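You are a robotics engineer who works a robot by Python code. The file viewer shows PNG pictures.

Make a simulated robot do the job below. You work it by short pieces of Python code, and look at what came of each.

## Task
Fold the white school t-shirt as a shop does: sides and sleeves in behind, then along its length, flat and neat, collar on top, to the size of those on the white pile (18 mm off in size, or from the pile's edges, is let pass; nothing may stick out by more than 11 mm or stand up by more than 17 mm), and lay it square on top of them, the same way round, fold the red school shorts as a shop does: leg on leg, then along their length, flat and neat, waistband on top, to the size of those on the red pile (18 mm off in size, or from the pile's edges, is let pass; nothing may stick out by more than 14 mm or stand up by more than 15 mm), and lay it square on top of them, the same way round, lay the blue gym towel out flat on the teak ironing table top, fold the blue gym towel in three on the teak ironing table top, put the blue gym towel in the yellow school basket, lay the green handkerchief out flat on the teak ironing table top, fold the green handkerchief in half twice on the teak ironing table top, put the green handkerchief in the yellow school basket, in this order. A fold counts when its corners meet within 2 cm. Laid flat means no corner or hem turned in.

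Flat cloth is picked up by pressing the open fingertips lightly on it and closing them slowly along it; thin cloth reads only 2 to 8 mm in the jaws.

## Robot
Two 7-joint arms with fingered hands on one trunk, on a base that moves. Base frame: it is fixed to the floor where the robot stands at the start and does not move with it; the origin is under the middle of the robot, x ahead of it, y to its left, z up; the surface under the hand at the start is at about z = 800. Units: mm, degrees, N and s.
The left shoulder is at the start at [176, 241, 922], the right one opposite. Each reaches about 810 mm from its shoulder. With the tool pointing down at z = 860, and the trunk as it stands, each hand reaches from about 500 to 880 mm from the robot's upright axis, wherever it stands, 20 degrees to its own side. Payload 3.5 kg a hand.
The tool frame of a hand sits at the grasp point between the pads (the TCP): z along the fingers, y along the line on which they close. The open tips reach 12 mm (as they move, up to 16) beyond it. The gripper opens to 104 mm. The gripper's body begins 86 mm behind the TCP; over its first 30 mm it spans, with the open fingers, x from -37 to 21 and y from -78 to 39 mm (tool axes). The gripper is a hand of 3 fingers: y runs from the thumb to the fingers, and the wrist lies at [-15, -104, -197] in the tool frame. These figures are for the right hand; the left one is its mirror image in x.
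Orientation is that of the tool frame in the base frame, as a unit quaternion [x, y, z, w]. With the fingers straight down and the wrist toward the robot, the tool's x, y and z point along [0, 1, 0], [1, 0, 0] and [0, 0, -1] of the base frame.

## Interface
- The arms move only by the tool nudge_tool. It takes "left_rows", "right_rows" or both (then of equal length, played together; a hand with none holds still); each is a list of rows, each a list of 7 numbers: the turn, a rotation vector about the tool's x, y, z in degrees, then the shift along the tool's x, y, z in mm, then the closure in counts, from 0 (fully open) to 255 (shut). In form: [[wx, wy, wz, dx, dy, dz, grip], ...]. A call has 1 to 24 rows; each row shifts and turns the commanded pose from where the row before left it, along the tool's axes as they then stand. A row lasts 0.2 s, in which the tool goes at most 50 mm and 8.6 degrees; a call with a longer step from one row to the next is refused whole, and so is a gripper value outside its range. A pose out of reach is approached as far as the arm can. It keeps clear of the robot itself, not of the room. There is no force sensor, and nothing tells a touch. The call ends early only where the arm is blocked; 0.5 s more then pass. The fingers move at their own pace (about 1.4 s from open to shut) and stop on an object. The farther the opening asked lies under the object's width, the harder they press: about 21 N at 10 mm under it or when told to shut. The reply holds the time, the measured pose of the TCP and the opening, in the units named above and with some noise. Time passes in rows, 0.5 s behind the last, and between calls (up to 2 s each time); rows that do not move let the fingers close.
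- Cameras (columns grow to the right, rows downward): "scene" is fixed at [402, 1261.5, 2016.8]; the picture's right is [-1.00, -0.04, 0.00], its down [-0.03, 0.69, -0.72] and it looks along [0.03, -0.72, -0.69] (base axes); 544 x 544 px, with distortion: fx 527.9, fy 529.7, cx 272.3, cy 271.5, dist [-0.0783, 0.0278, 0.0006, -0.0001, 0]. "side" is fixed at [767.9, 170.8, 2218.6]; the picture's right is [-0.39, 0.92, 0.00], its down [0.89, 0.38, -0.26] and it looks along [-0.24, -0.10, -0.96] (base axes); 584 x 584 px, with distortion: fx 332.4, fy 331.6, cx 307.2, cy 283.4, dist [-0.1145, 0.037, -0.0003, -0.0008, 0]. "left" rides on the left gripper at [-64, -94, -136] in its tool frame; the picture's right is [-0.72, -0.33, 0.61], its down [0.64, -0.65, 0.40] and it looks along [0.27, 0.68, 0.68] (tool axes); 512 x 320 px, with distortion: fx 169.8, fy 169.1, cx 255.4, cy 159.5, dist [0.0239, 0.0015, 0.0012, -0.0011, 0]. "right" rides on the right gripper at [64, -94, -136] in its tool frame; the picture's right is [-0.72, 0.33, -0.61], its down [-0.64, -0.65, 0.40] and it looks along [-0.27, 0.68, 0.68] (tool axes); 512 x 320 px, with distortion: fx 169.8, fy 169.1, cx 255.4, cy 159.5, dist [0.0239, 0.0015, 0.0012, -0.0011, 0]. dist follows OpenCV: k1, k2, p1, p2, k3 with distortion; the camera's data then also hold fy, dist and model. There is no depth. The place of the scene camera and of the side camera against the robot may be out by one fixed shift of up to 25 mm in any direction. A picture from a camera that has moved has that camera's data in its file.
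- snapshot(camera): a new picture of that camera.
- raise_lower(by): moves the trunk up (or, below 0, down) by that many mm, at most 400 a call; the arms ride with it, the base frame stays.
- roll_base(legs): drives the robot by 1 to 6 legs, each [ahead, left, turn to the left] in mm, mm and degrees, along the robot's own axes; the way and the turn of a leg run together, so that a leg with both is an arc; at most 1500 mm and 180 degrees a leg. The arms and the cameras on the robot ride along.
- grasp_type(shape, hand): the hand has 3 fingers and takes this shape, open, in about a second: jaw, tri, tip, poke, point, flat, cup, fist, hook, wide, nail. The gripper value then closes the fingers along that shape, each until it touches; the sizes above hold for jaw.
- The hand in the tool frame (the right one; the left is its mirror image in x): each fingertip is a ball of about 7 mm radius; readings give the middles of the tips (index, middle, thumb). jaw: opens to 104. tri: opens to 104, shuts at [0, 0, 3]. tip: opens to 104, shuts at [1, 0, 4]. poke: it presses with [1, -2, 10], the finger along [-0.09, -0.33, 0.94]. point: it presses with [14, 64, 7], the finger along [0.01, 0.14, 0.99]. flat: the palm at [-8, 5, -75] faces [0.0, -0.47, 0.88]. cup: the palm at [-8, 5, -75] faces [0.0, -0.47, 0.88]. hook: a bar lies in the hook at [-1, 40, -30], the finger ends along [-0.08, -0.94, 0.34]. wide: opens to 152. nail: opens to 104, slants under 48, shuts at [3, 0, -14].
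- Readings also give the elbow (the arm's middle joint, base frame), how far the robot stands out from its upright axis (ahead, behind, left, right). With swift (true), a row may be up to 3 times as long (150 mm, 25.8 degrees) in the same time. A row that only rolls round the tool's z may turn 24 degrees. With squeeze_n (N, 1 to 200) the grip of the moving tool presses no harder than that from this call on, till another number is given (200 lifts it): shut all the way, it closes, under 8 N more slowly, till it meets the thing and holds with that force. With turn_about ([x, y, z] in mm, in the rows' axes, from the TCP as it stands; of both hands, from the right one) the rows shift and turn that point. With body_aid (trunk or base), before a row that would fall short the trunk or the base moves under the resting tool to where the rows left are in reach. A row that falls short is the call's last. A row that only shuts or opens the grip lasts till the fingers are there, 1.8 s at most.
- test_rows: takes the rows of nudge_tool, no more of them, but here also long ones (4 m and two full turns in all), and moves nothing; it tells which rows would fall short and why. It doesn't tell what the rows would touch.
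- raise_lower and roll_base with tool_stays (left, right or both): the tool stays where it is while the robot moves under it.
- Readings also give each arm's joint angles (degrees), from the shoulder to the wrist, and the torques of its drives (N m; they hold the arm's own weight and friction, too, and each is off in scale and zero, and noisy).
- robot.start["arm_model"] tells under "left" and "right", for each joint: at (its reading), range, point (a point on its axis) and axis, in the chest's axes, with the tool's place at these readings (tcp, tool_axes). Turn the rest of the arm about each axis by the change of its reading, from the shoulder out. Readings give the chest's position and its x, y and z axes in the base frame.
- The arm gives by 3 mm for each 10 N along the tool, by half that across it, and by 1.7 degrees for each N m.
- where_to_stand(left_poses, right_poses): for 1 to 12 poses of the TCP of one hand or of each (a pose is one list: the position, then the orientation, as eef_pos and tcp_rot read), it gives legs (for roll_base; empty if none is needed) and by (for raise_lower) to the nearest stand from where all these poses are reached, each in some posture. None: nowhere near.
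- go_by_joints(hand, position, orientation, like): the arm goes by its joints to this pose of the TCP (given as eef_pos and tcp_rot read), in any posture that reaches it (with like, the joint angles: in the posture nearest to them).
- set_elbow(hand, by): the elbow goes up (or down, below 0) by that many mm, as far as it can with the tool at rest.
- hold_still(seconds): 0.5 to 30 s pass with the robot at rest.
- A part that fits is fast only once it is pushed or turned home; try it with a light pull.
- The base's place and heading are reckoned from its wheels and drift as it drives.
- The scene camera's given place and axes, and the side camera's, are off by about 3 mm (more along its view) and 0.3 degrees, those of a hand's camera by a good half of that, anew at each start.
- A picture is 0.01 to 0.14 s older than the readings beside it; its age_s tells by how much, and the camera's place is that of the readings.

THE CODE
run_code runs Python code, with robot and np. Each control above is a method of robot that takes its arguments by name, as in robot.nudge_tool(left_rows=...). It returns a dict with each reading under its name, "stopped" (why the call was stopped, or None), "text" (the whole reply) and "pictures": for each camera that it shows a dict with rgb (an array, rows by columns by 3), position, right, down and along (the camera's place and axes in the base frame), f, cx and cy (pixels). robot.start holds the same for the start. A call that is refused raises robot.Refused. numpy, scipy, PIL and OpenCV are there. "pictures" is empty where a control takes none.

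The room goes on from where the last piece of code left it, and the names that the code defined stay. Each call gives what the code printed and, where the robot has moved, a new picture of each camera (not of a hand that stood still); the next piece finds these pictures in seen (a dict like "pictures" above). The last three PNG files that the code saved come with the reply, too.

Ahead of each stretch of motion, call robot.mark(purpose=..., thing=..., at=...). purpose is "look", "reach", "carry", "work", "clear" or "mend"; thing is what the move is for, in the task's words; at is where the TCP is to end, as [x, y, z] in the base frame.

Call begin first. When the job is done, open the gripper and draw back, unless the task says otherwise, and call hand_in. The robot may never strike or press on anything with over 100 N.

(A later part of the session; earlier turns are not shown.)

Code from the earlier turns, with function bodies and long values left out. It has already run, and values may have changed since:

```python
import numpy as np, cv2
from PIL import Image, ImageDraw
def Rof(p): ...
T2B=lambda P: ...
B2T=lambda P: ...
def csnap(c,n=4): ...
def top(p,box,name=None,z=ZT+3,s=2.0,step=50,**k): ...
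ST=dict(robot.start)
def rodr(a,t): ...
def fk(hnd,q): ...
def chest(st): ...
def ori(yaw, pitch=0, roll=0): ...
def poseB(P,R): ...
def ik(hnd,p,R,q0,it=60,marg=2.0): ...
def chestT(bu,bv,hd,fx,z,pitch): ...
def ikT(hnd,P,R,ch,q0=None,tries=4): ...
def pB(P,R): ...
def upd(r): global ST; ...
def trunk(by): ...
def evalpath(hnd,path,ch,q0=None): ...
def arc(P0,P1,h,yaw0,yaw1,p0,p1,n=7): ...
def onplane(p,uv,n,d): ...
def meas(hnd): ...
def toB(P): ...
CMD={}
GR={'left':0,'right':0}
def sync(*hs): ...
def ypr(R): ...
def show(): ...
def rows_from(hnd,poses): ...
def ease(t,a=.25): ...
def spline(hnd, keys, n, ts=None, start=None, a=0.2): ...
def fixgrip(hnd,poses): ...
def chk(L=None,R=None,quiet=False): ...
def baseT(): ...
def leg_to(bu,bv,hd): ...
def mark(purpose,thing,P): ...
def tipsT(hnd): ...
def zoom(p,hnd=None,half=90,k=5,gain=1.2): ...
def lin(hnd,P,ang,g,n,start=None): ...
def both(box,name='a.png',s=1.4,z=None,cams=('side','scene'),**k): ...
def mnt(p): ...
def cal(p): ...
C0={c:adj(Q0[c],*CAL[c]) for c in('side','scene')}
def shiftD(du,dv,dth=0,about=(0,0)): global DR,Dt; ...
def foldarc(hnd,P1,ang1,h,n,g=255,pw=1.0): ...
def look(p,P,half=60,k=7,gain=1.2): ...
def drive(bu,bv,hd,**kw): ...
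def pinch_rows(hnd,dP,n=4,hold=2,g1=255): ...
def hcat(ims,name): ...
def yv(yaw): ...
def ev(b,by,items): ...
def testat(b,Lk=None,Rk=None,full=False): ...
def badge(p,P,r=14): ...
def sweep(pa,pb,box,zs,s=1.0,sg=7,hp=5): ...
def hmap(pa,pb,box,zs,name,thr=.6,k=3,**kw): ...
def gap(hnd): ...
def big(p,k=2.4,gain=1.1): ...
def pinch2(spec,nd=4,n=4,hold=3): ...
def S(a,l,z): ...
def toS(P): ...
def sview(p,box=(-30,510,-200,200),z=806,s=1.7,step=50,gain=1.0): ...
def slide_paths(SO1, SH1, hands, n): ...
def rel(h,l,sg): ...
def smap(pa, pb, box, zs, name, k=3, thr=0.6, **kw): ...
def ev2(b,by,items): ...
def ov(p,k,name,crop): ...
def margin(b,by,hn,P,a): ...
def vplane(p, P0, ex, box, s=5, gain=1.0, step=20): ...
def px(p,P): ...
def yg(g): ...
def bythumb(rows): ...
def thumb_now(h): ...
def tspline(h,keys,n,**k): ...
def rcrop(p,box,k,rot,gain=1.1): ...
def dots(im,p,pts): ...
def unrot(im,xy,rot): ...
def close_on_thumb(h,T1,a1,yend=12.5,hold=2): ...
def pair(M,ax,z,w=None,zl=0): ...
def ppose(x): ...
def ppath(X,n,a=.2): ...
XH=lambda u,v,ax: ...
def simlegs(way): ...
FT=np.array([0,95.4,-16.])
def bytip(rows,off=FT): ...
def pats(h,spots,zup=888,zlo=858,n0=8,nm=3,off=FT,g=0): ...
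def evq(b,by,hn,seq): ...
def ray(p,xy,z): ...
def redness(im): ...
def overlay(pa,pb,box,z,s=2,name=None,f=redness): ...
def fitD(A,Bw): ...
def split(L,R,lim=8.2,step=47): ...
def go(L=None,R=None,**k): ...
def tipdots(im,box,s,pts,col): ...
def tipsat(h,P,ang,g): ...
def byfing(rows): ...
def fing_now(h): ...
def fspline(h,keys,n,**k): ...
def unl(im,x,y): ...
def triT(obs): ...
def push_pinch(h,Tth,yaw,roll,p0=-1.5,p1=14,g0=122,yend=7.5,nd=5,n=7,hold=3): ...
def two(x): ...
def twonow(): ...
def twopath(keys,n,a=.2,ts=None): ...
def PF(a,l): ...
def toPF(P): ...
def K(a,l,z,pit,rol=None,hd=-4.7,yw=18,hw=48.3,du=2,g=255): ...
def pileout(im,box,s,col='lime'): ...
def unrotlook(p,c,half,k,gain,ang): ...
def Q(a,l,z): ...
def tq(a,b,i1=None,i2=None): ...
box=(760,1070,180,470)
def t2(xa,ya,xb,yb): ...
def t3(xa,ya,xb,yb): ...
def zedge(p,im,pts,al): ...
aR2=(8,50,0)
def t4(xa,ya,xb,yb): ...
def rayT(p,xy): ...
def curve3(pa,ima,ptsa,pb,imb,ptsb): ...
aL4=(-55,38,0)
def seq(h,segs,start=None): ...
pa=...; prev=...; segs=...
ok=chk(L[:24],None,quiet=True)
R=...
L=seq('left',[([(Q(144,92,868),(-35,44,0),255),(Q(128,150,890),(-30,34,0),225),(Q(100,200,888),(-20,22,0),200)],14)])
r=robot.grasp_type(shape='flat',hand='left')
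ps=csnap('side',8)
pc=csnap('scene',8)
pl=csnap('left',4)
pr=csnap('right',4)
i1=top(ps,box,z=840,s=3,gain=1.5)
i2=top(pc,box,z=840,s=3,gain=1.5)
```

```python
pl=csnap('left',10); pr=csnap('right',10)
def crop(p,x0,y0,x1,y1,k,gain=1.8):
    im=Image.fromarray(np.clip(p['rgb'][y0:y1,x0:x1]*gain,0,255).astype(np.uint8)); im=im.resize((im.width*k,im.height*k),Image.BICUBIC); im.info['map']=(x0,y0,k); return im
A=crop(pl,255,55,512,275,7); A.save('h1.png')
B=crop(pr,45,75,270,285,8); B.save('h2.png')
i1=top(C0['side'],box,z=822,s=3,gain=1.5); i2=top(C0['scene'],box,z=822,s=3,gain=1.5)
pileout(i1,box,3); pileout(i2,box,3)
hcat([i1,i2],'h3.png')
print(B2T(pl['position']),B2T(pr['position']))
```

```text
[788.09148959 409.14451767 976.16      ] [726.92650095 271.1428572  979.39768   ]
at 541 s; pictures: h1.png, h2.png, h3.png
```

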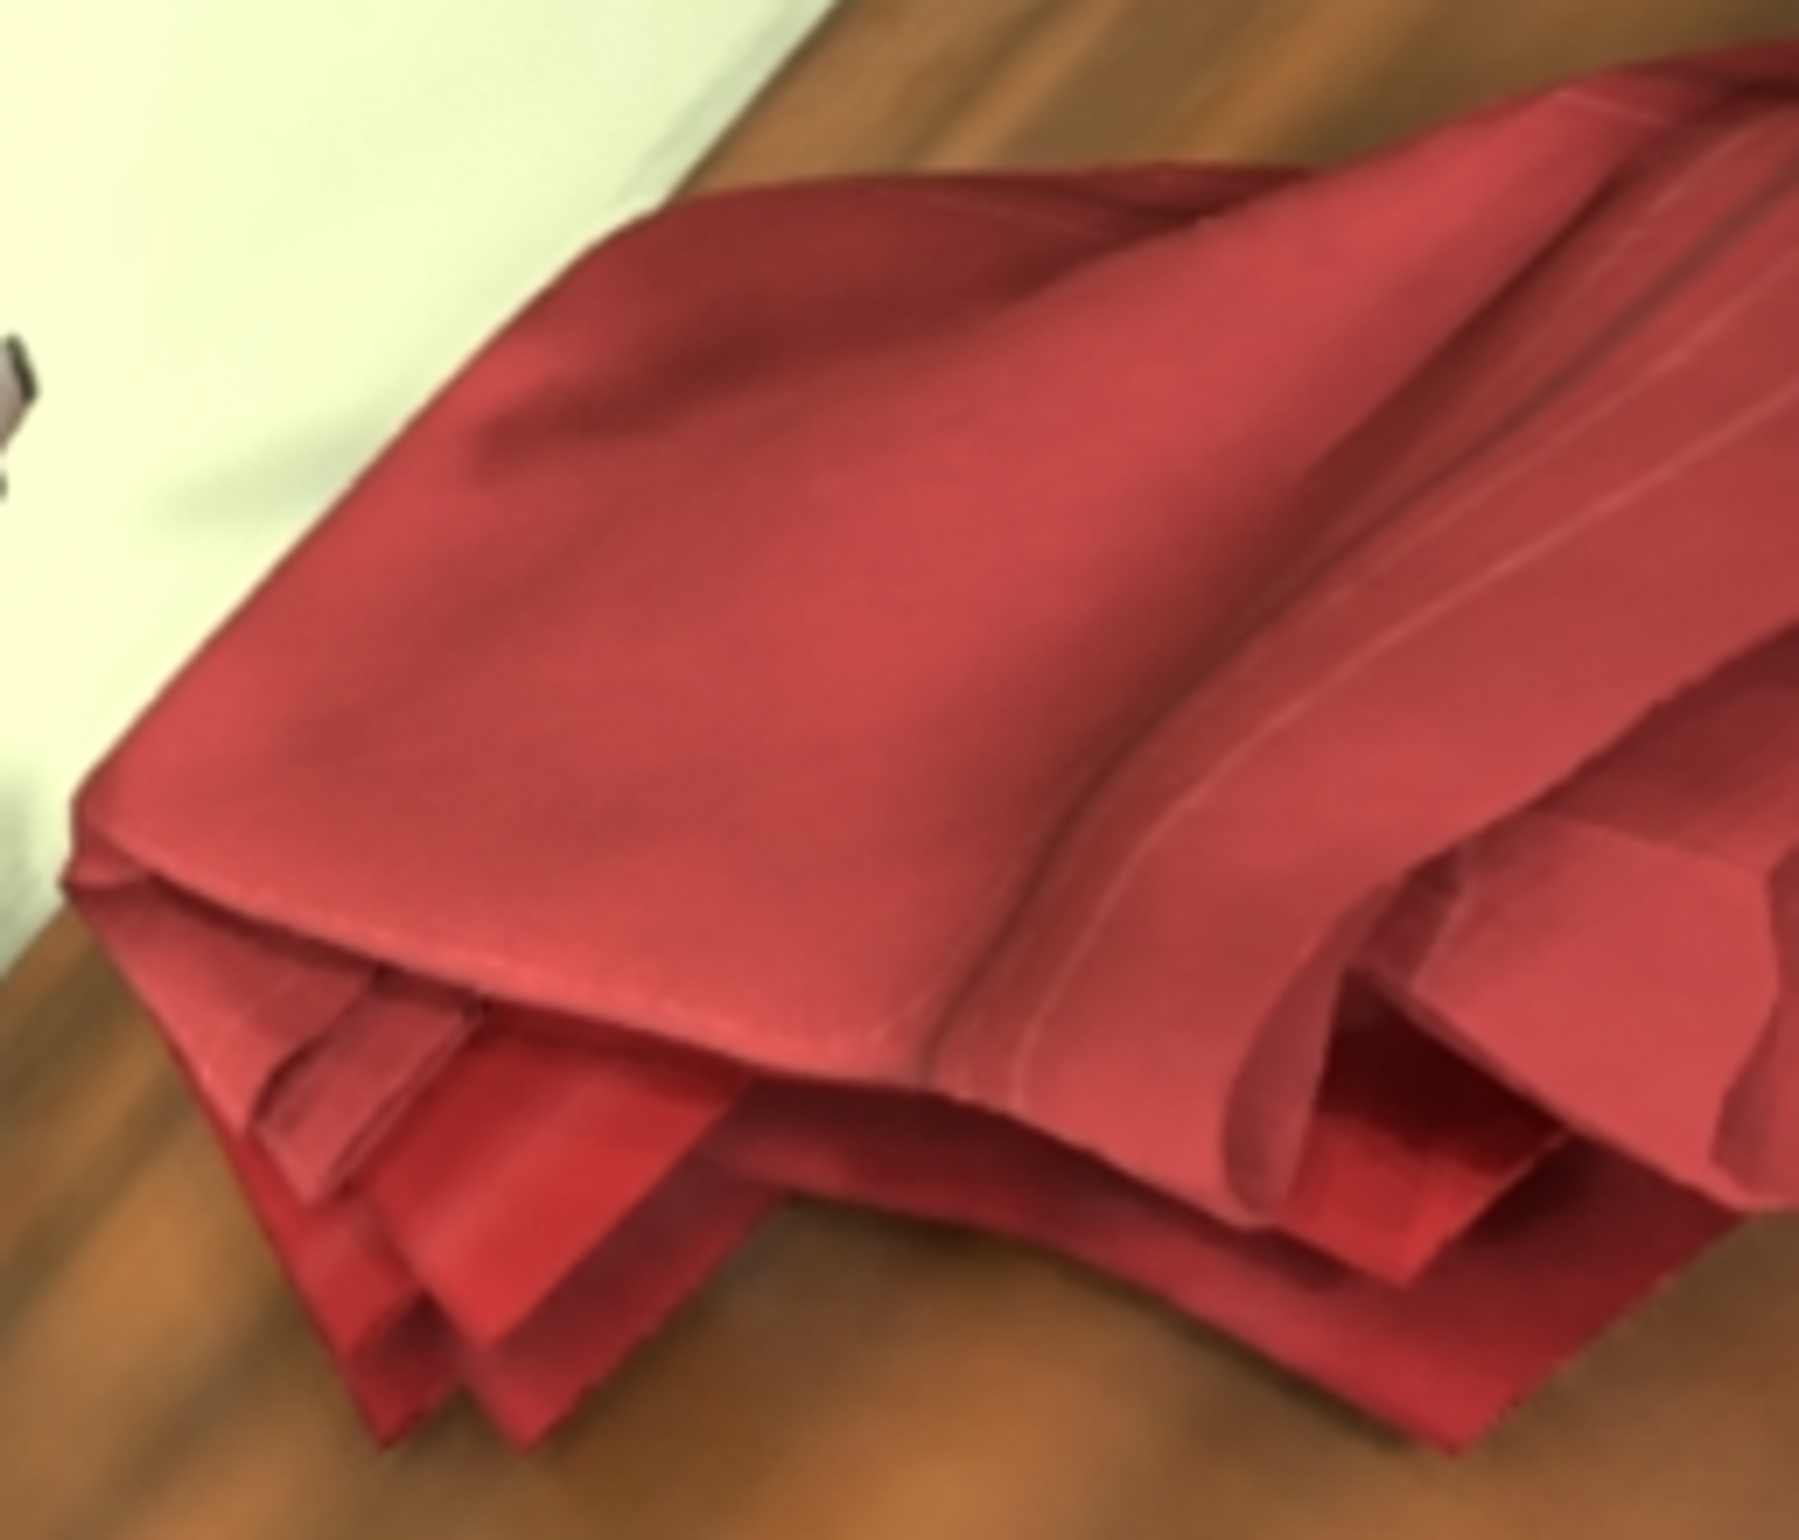

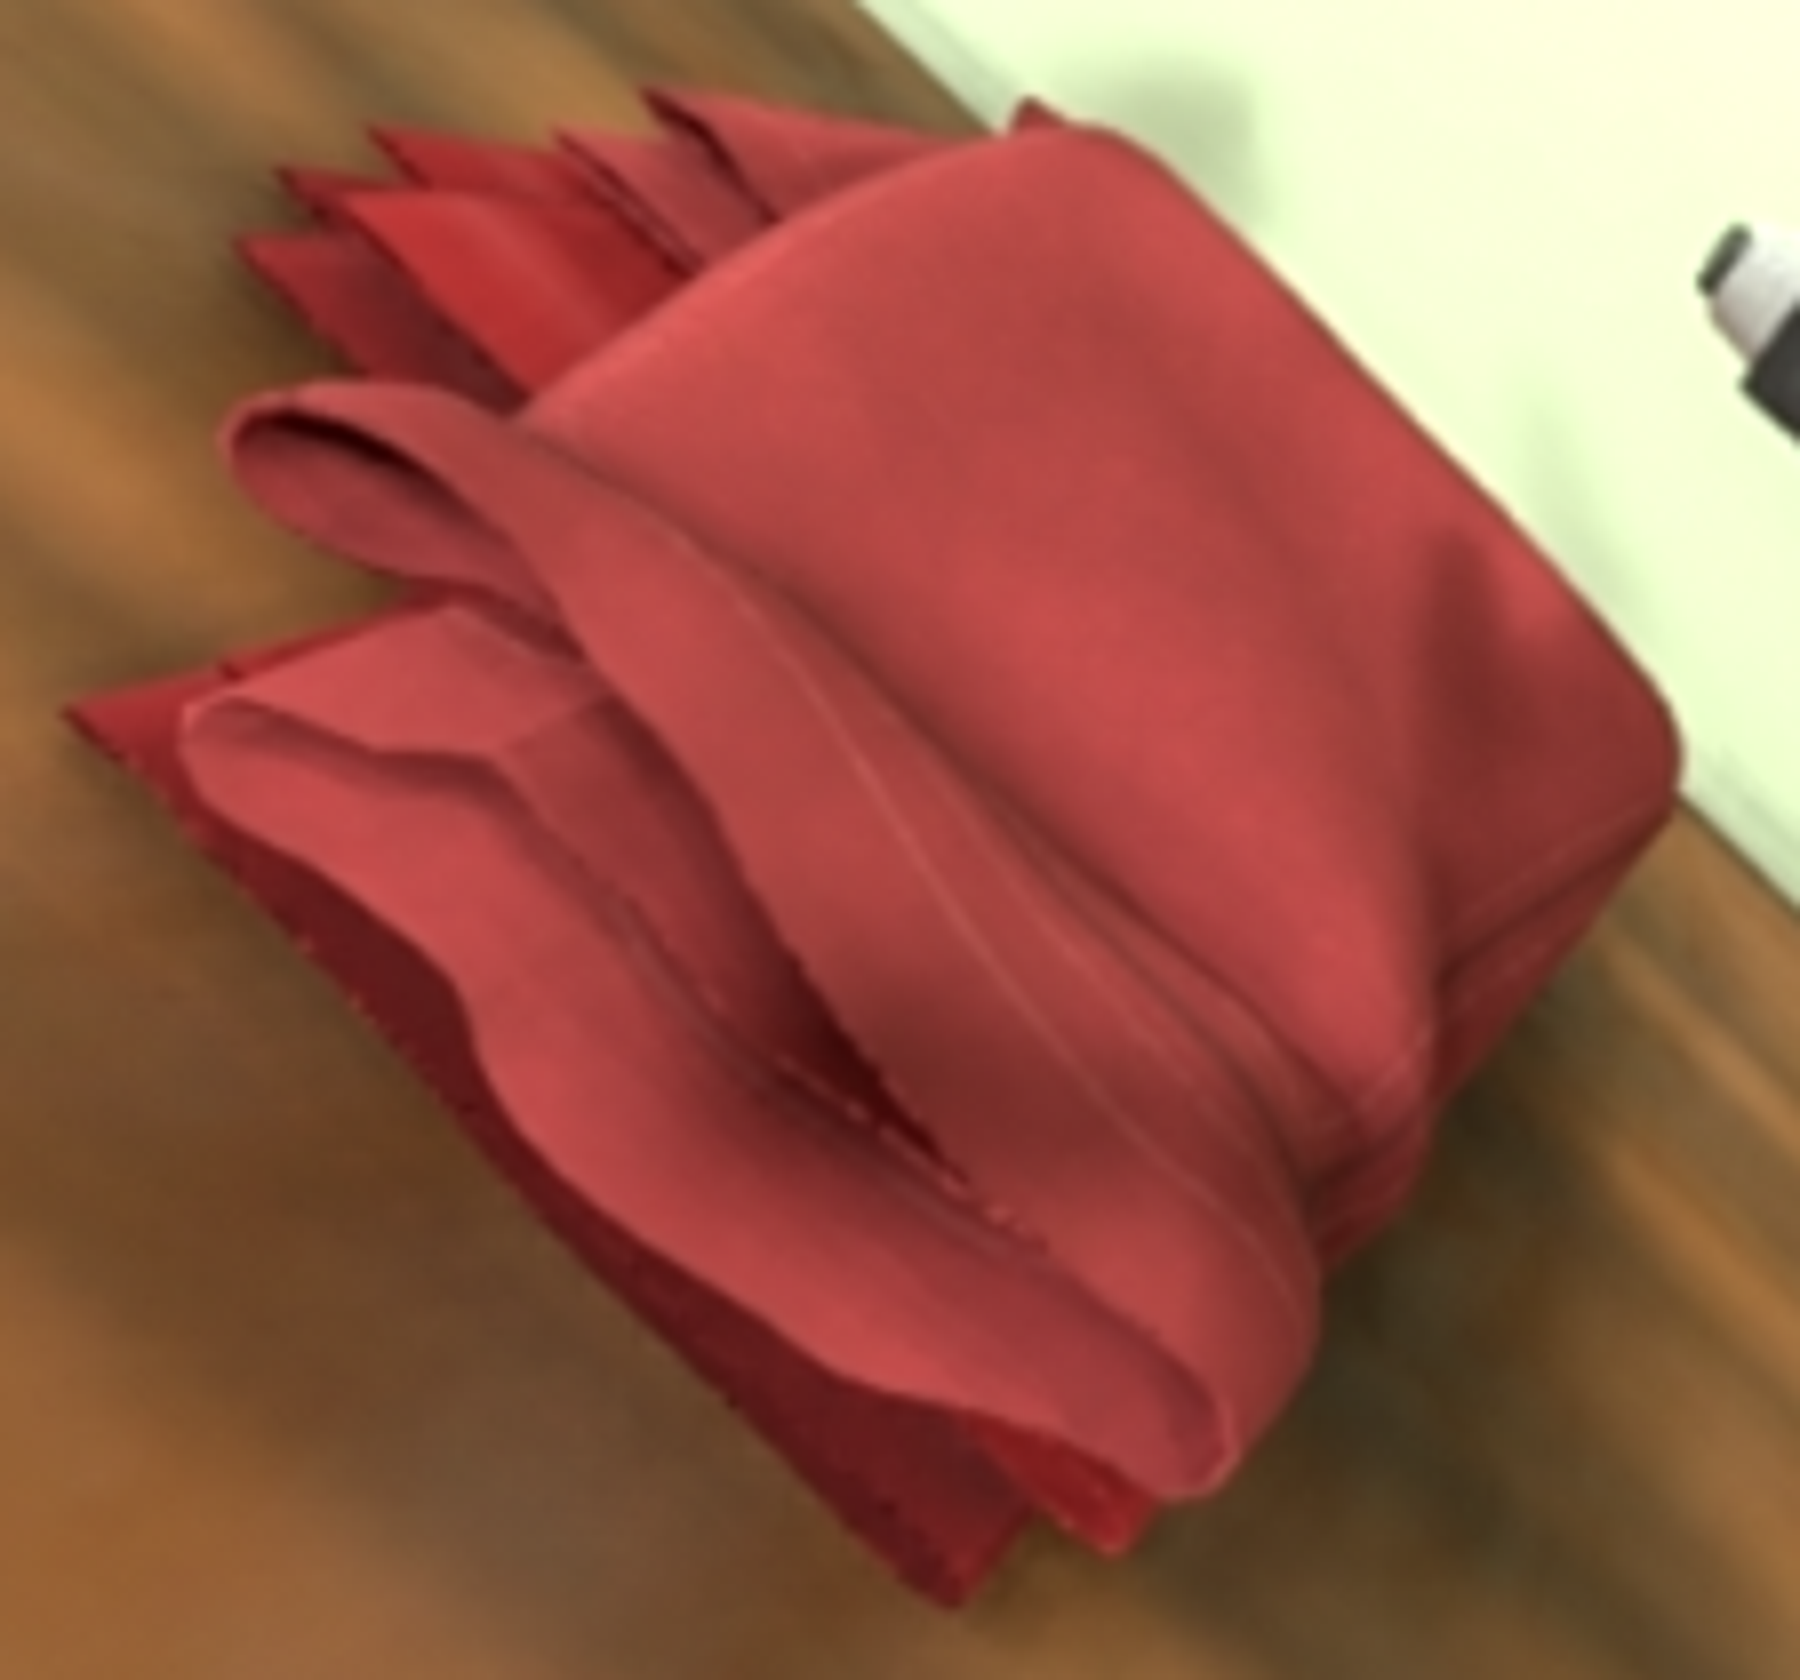

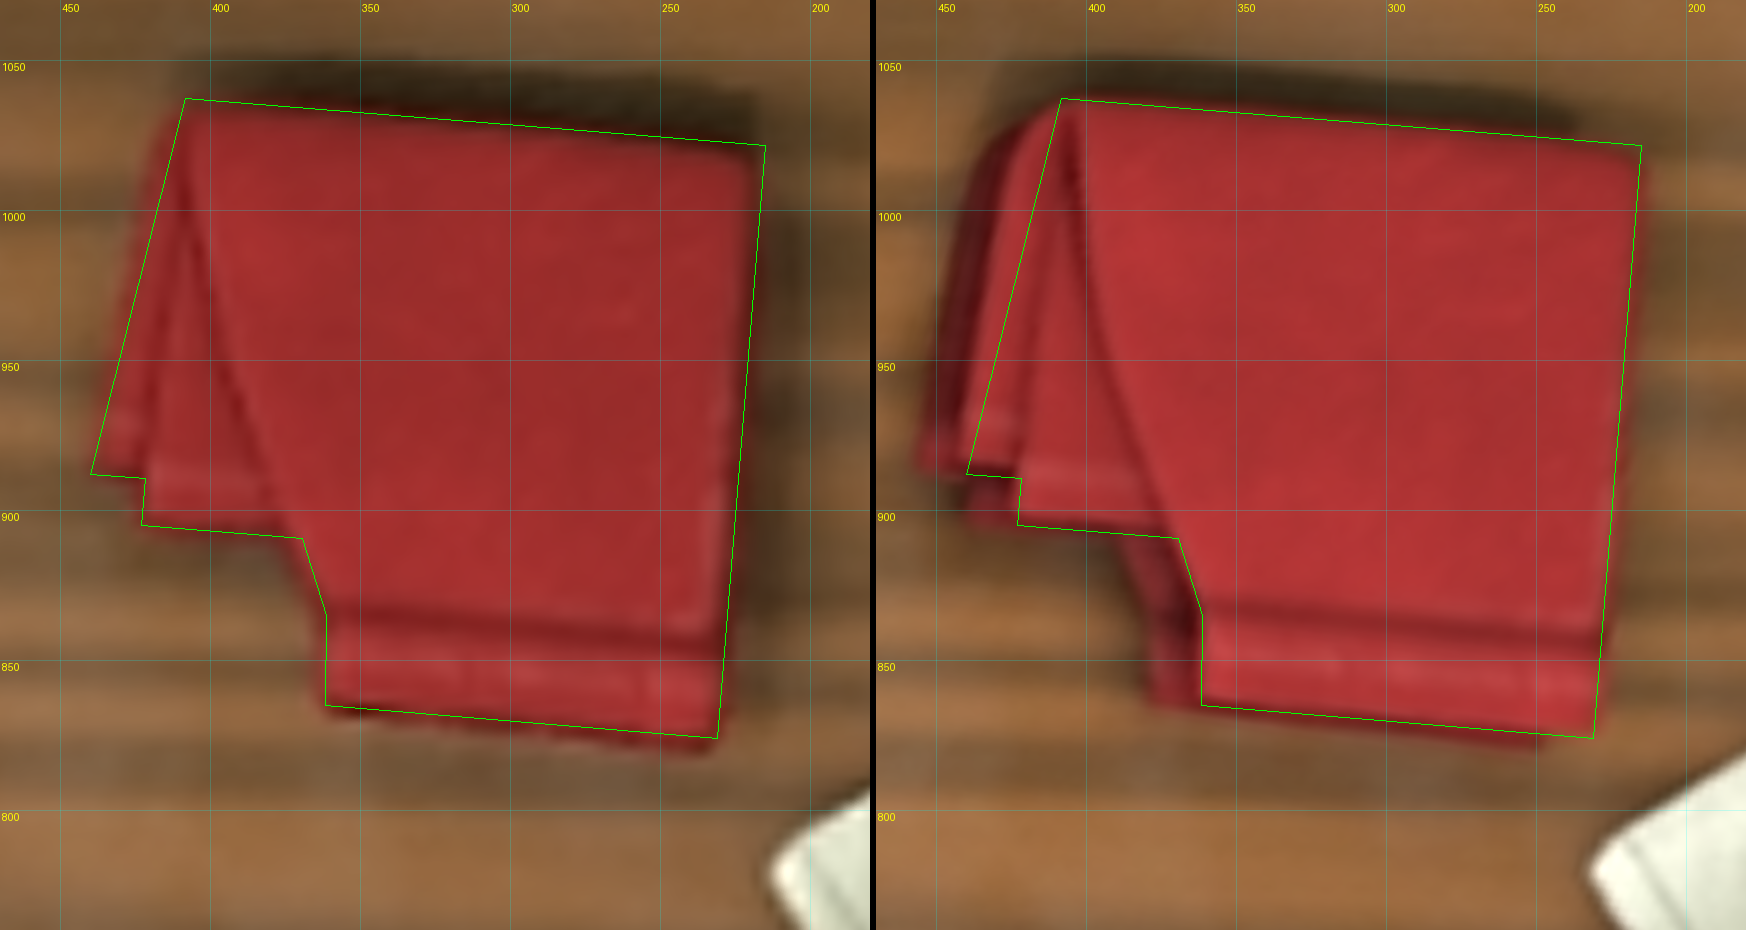

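```python
def ftnow(h): P,R_=CMD[h]; return (P+R_@FT,ypr(R_),0)
aF=(-2,21,0)
R=bytip(seq('right',[([(Q(136,17,870),aF,0),(Q(138,17,834),aF,0)],8),([(Q(138,17,834),aF,0)],1),([(Q(154,17,834),aF,0)],6),([(Q(154,17,834),aF,0)],1)],start=ftnow('right')))
chk(None,R,quiet=True)
mark('work','red school shorts',R[-1][0])
go(None,R); show(); print(ST['left_elbow'],ST['right_elbow'])
ps=csnap('side',8); pc=csnap('scene',8); pl=csnap('left',4); pr=csnap('right',4)
hcat([big(pl,2,1.6),big(pr,2,1.6)],'h1.png')
i1=top(ps,box,z=840,s=3,gain=1.5); i2=top(pc,box,z=840,s=3,gain=1.5)
pileout(i1,box,3); pileout(i2,box,3)
hcat([i1,i2],'h3.png')
```

```text
left P [940.9 421.8 888.2] ypr [-20.1  21.9   0.2] w 0.2 meas-cmd [ 0.8 -0.3  0.2] tips [[-12.1, 96.4, -24.2], [10.2, 106.8, -20.6], [-40.1, 57.7, -47.6]] tipz [939.5 940.1 946.7]
     q [133.4, 16.3, -142.8, 69.9, 64.6, -13.4, 76.4] tau [14.29, 0.29, 4.51, -4.15, -0.19, 0.26, 0.1]
right P [895.1 239.2 785.6] ypr [-1.8 21.9  0. ] w 95.8 meas-cmd [-0.5  0.9  0.7] tips [[12.2, 95.9, -24.8], [-11.3, 106.3, -19.4], [41.0, 57.6, -46.8]] tipz [837.4 836.3 843.5]
     q [95.6, 14.5, -91.4, 71.0, 23.1, -56.0, 77.5] tau [18.64, -0.54, 2.78, 0.33, -0.09, -0.1, 0.12]
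[361.7, 754.1, 1142.1] [498.0, 172.8, 974.6]
(picture shrunk)
at 545 s; pictures: scene, right, left, side, h1.png, h3.png
```

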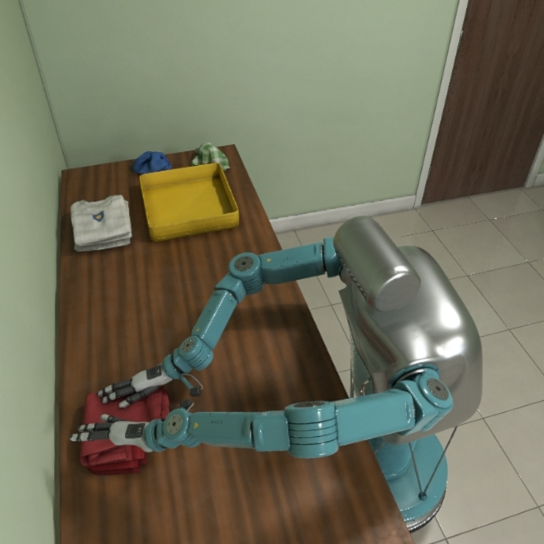

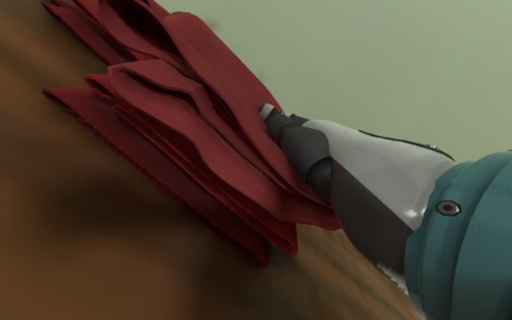

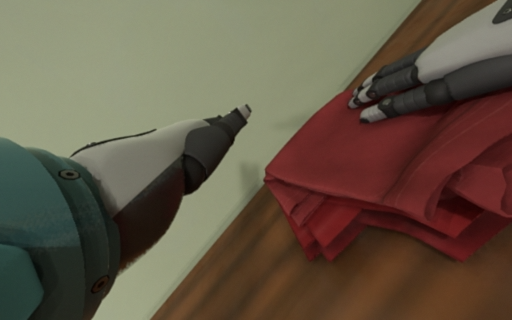

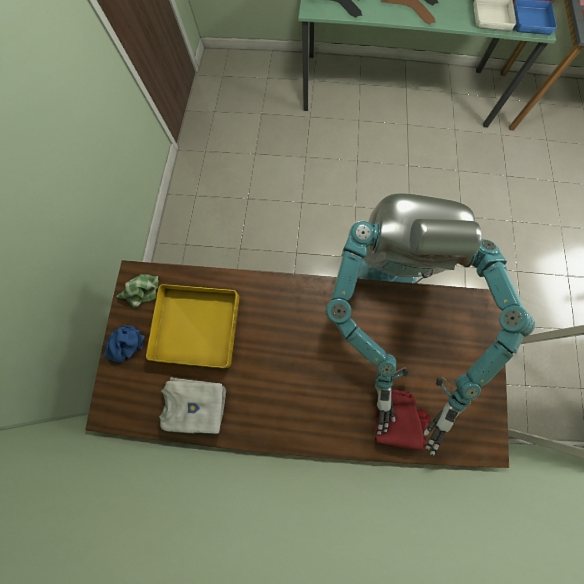

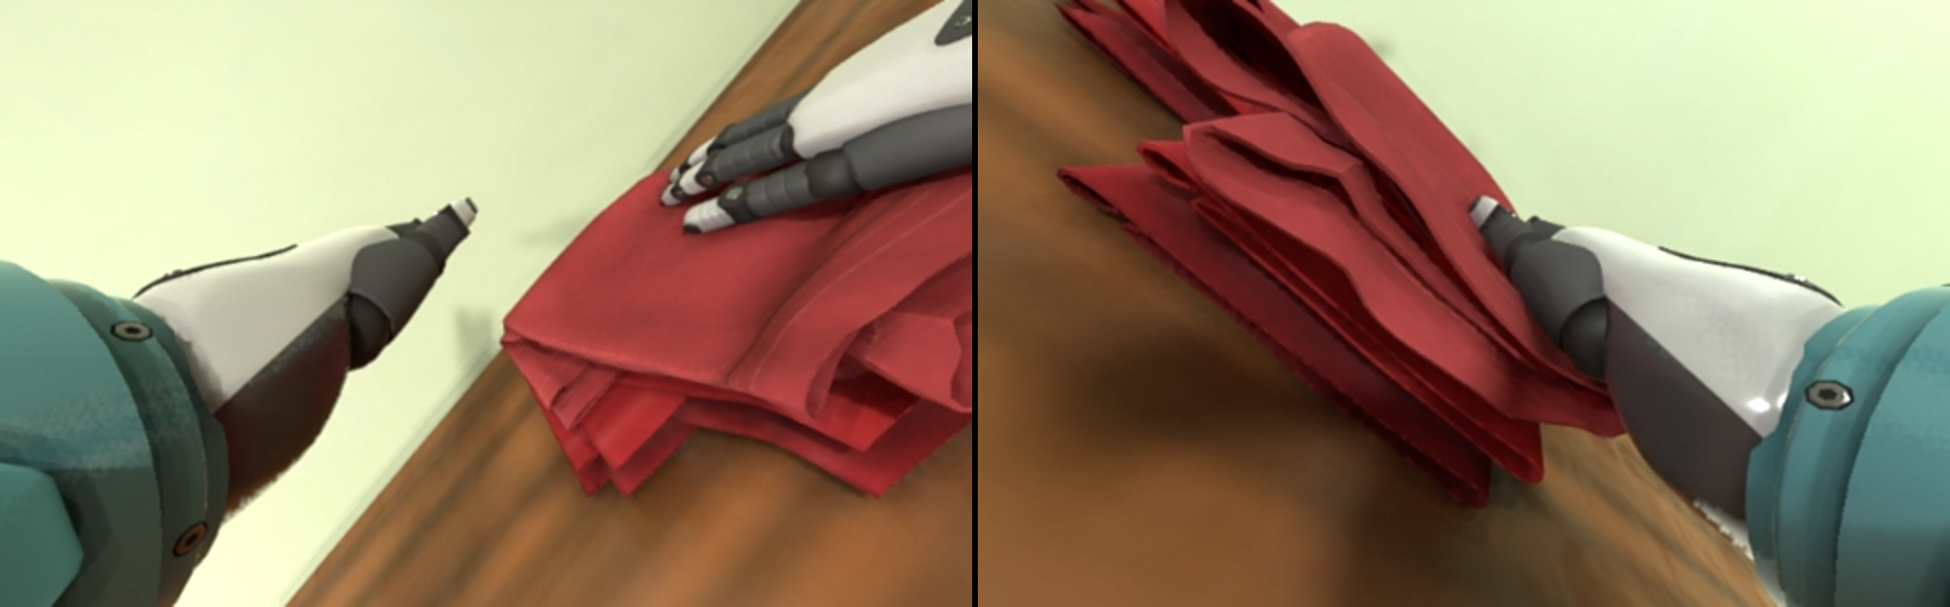

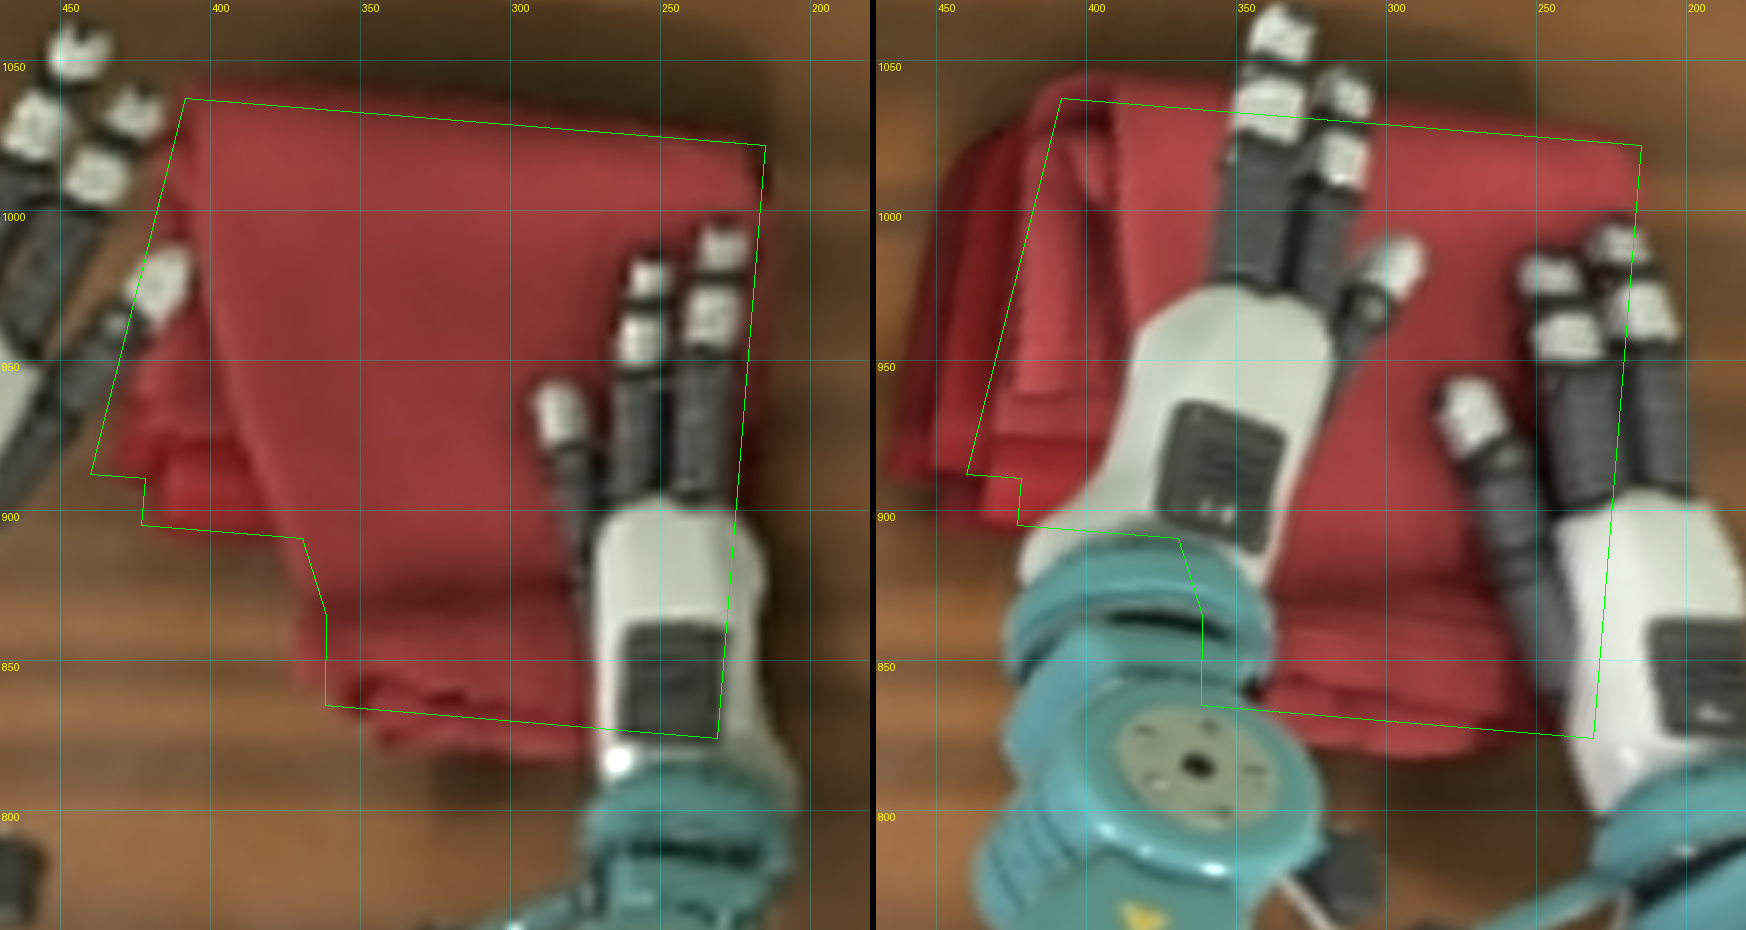

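```python
pl=csnap('left',8); pr=csnap('right',8)
A=crop(pl,380,100,512,260,7); B=crop(pr,30,0,250,200,6); hcat([A,B],'h1.png'); print(A.size,B.size)
i1=top(ps,(790,900,250,400),z=836,s=6,step=10,gain=1.6); i2=top(pc,(790,900,250,400),z=836,s=6,step=10,gain=1.6); hcat([i1,i2],'h2.png')
print(B2T(pl['position']),B2T(pr['position']))
```

```text
(picture shrunk)
(924, 1120) (1320, 1200)
[787.6121435  409.28079043 976.45918   ] [757.46093237 308.090167   876.49376   ]
at 545 s; pictures: h1.png, h2.png
```

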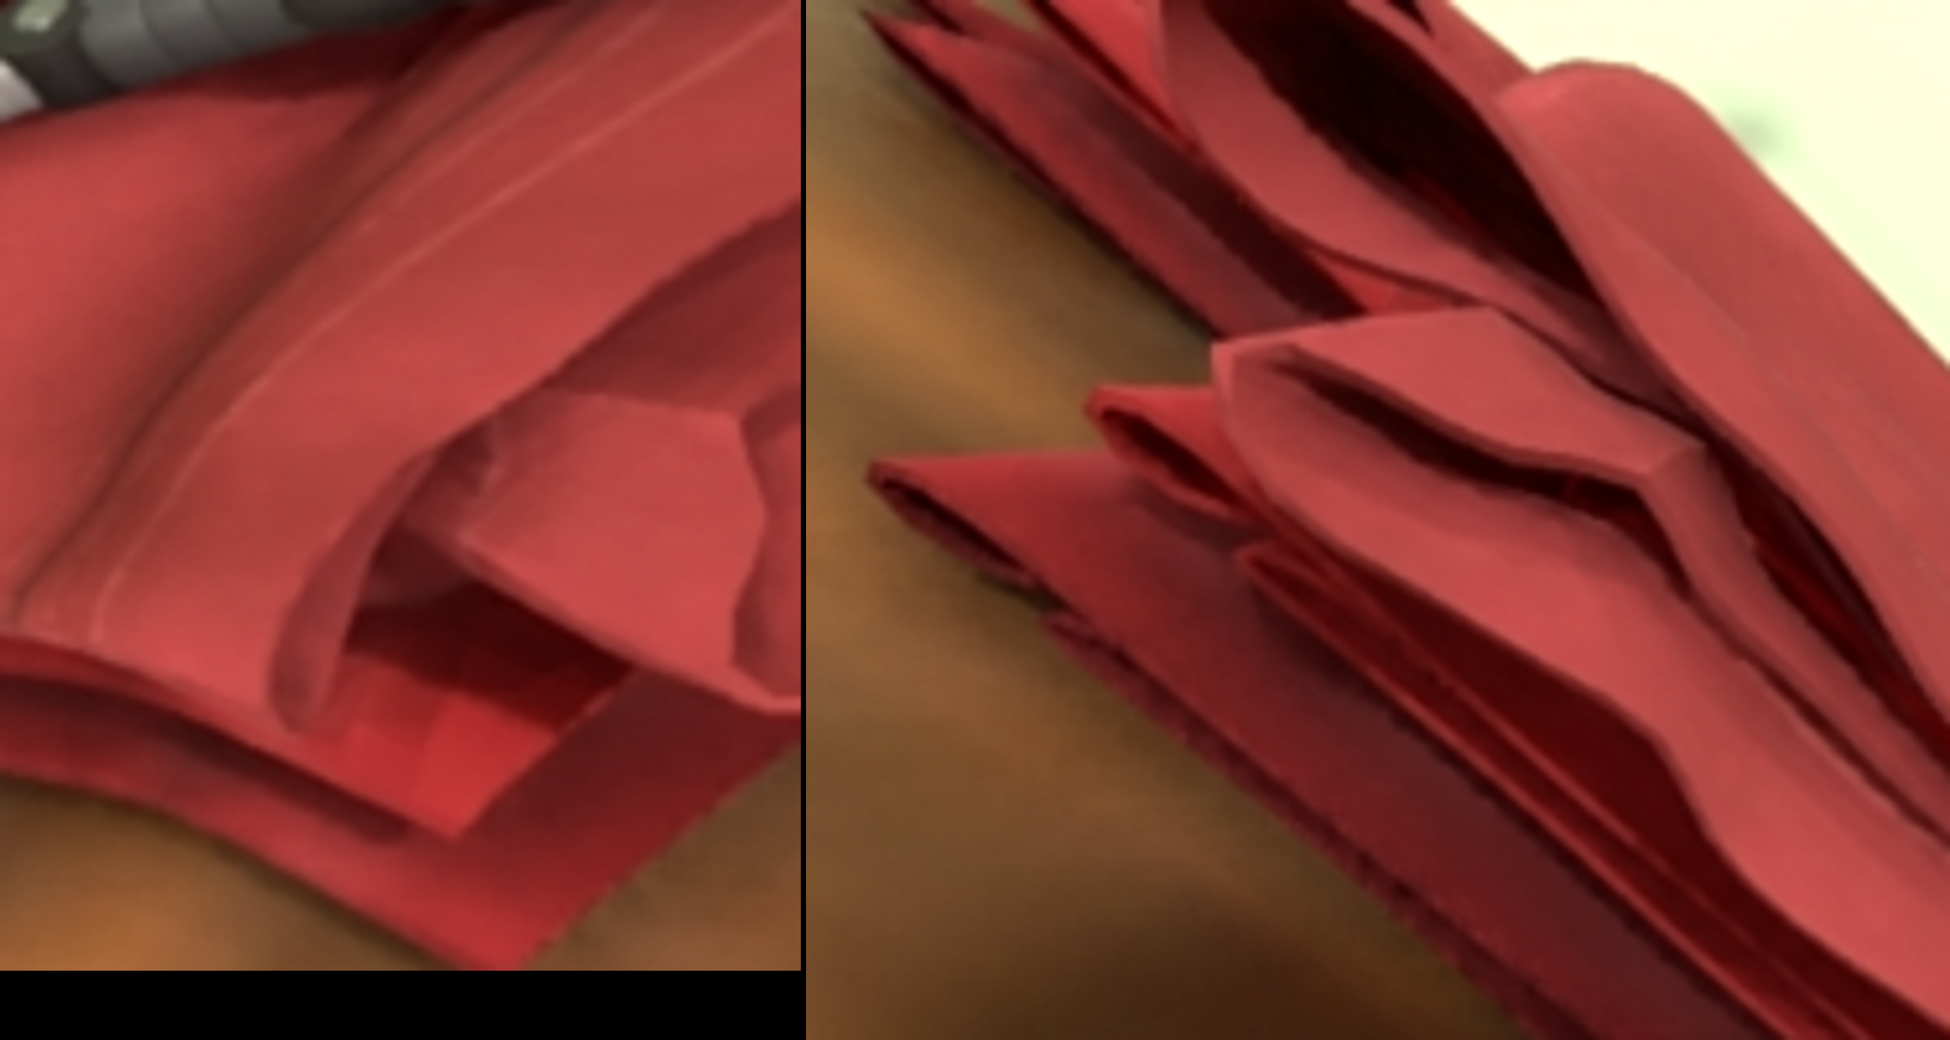

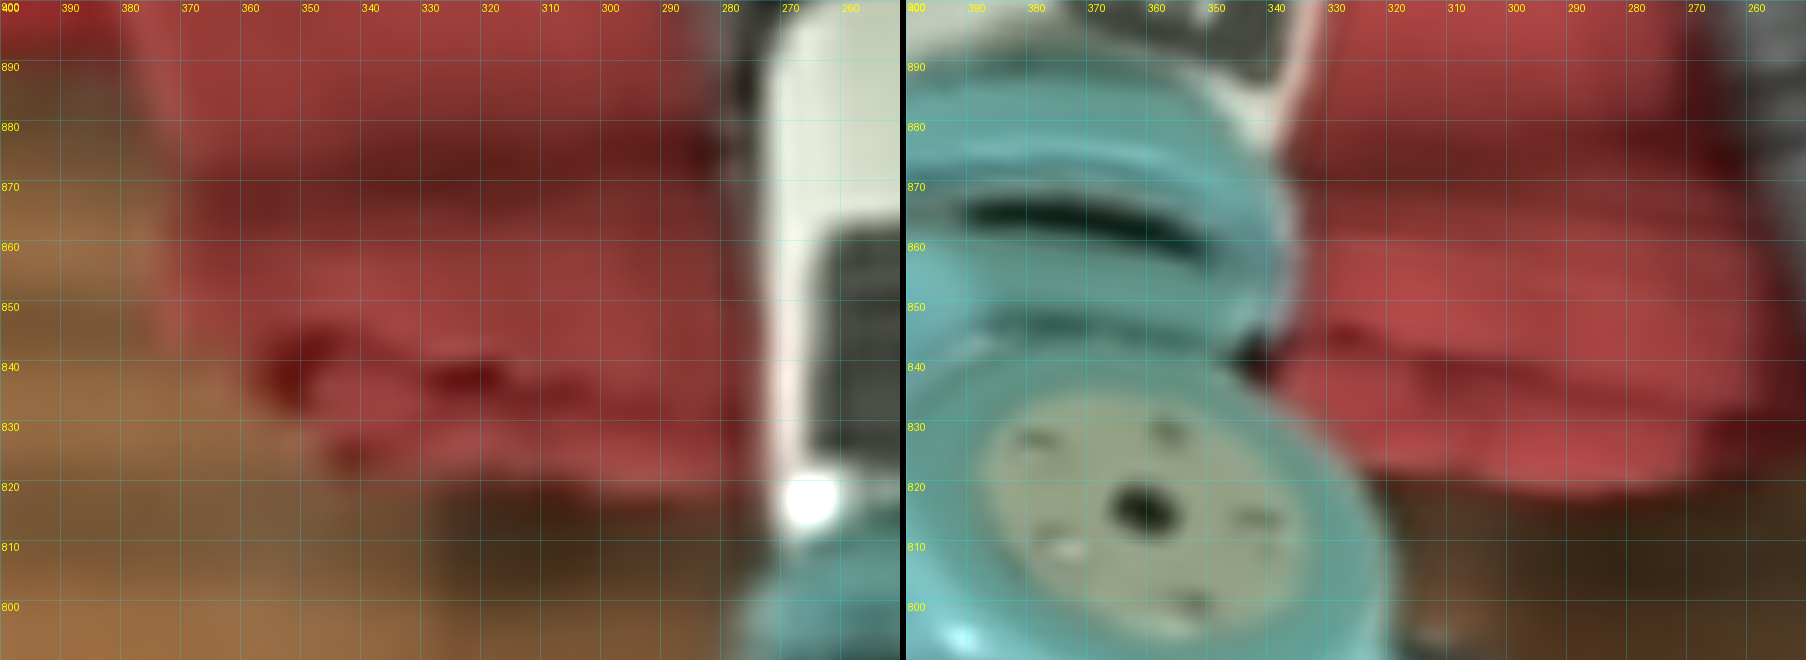

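```python
f=2250/1950
def t5(xa,ya,xb,yb):
    P,res=triT([(pl,unl(A,xa*f,ya*f)),(pr,unl(B,xb*f-930,yb*f))]); return np.r_[toPF(P[:2]),P[2]].round(1),np.round(res,1)
for nm,c in dict(corner=(765,705,1215,350),cornerTop=(733,665,1285,350),seam=(460,538,1490,310),k3=(740,418,1648,475),pile=(458,835,1088,402),pileB=(500,990,868,472),Olow=(300,735,1175,100)).items(): print(nm,t5(*c))
o,_=rayT(pr,(256,160))
for xy in [(1230,430),(1280,505),(1400,585),(1610,700),(1660,745),(1720,860),(1800,930)]:
    o,d=rayT(pr,unl(B,xy[0]*f-930,xy[1]*f)); 
    ts=np.linspace(20,200,1800); X=o+ts[:,None]*d; e=np.array([toPF(x[:2]) for x in X]); i=np.argmin(abs(e[:,0]+10.5)); print(xy,e[i].round(1),X[i,2].round(1))
```

```text
corner (array([ -9.7, 114.8, 839.3]), array([1.4, 1.4]))
cornerTop (array([ -7.5, 113. , 841.3]), array([1.1, 1.1]))
seam (array([  7.9, 112.1, 847.8]), array([0.6, 0.6]))
k3 (array([5.000e-01, 9.350e+01, 8.491e+02]), array([0., 0.]))
pile (array([  3.7, 130.6, 819.5]), array([1.5, 1.5]))
pileB (array([-5.000e-01,  1.389e+02,  8.037e+02]), array([1.7, 1.7]))
Olow (array([  7.3, 135.7, 843.4]), array([1.3, 1.3]))
(1230, 430) [-10.5 113. ] 834.5
(1280, 505) [-10.5 108.3] 832.3
(1400, 585) [-10.5  99.3] 833.5
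(1610, 700) [-10.5  83.2] 837.7
(1660, 745) [-10.5  78.3] 837.5
(1720, 860) [-10.5  68.9] 832.9
(1800, 930) [-10.5  60.1] 832.6
at 545 s; pictures: none, as the robot has not moved
```

```python
mark('mend','red school shorts',Q(-3,106,838))
r=robot.grasp_type(shape='jaw',hand='left'); upd(r); GR['left']=0
aP=(-30,54,0)
L1=spline('left',[(np.array(Q(30,190,900)),(-26,36,0),90),(np.array(Q(-14,130,880)),(-30,50,0),170)],9)
P,R_,g=L1[-1]
F0=P+R_@np.array([0,yg(g),4.])
L2=byfing(seq('left',[([(Q(3,103,876),aP,180),(Q(3,102,859),aP,180)],6)],start=(F0,ypr(R_),g)))
def fs(h,keys,n,start): return byfing(seq(h,[(keys,n)],start=start))
L=fspline('left',[(np.array(Q(85,170,925)),(-25,34,0),80),(np.array(Q(18,118,898)),(-29,49,0),165),(np.array(Q(3,103,876)),aP,180),(np.array(Q(3,102,860)),aP,180)],15)
for P,R_,g in L[::2]+[L[-1]]:
    t=P+R_@np.array([0,-yg(g),3.]); c=P+R_@np.array([-64,-94,-136.]); print(np.round(toPF(t[:2])),round(t[2]),'cam',np.round(toPF(c[:2])),round(c[2]))
chk(L,None)
```

```text
[ 46. 214.] 864 cam [-53. 175.] 979
[ 35. 210.] 870 cam [-77. 178.] 977
[ 22. 200.] 876 cam [-107.  178.] 969
[  9. 183.] 876 cam [-135.  171.] 952
[ -3. 156.] 869 cam [-158.  152.] 926
[-14. 130.] 858 cam [-177.  134.] 896
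[-21. 114.] 836 cam [-188.  122.] 860
[-21. 114.] 824 cam [-188.  122.] 848
[-21. 114.] 824 cam [-188.  122.] 848
left 15 max turn 3.6 max step 17.9
every row is in reach
left fingertips at the last pose, as now bent (base frame): [[723.0, 538.0, 891.0], [729.0, 555.0, 890.0], [659.0, 553.0, 798.0]]
at 546 s; pictures: scene, left, side
```

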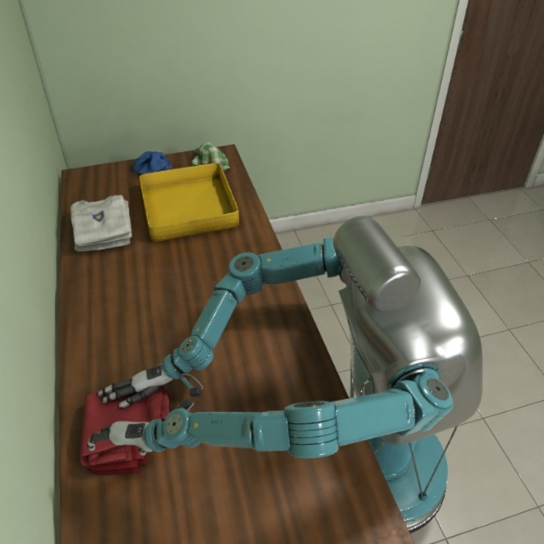

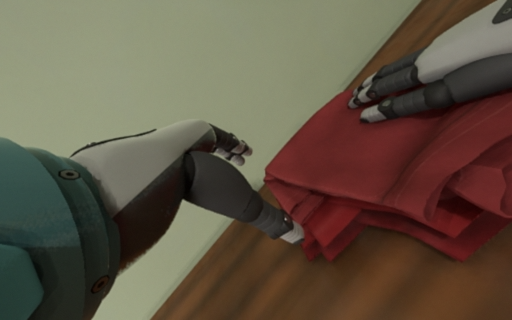

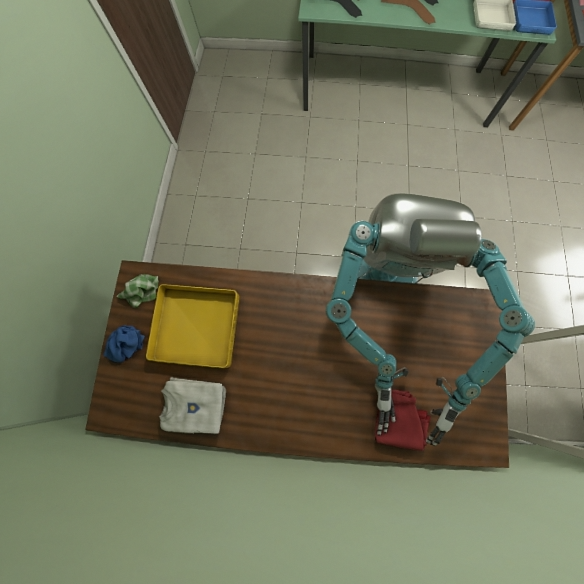

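```python
aP=(-23,54,0)
L=fspline('left',[(np.array(Q(85,172,925)),(-25,34,0),80),(np.array(Q(16,120,898)),(-26,49,0),165),(np.array(Q(1,103,877)),aP,180),(np.array(Q(1,101,860)),aP,180)],15)
go(L,None); show(); print(ST['left_elbow'],ST['right_elbow'])
pl=csnap('left',4); pr=csnap('right',4)
hcat([look(pl,Q(0,100,842),60,7,1.9),look(pr,Q(0,100,845),105,4,1.9)],'h1.png')
```

```text
left P [819.2 338.4 841.3] ypr [-23.3  53.9   0. ] w 30.3 meas-cmd [ 0.8  0.5 -2.5] tips [[-6.1, 22.3, 3.5], [10.2, 22.5, 4.5], [0.2, -23.8, 3.6]] tipz [850.2 849.8 813. ]
     q [94.7, 32.4, -105.2, 105.1, -28.6, -60.0, 111.3] tau [12.09, 0.65, 6.3, 1.09, -0.69, -0.3, 0.09]
right P [895.2 239.1 785.7] ypr [-1.8 21.9  0. ] w 0.0 meas-cmd [-0.3  0.9  0.8] tips [[10.6, 96.2, -25.4], [-11.3, 106.3, -19.4], [39.7, 57.3, -47.3]] tipz [838.2 836.4 844. ]
     q [95.6, 14.4, -91.5, 70.8, 23.2, -55.8, 77.3] tau [18.36, -0.43, 2.72, 0.44, -0.06, -0.15, 0.16]
[335.2, 820.9, 968.9] [496.2, 176.1, 973.8]
at 550 s; pictures: scene, left, side, h1.png
```

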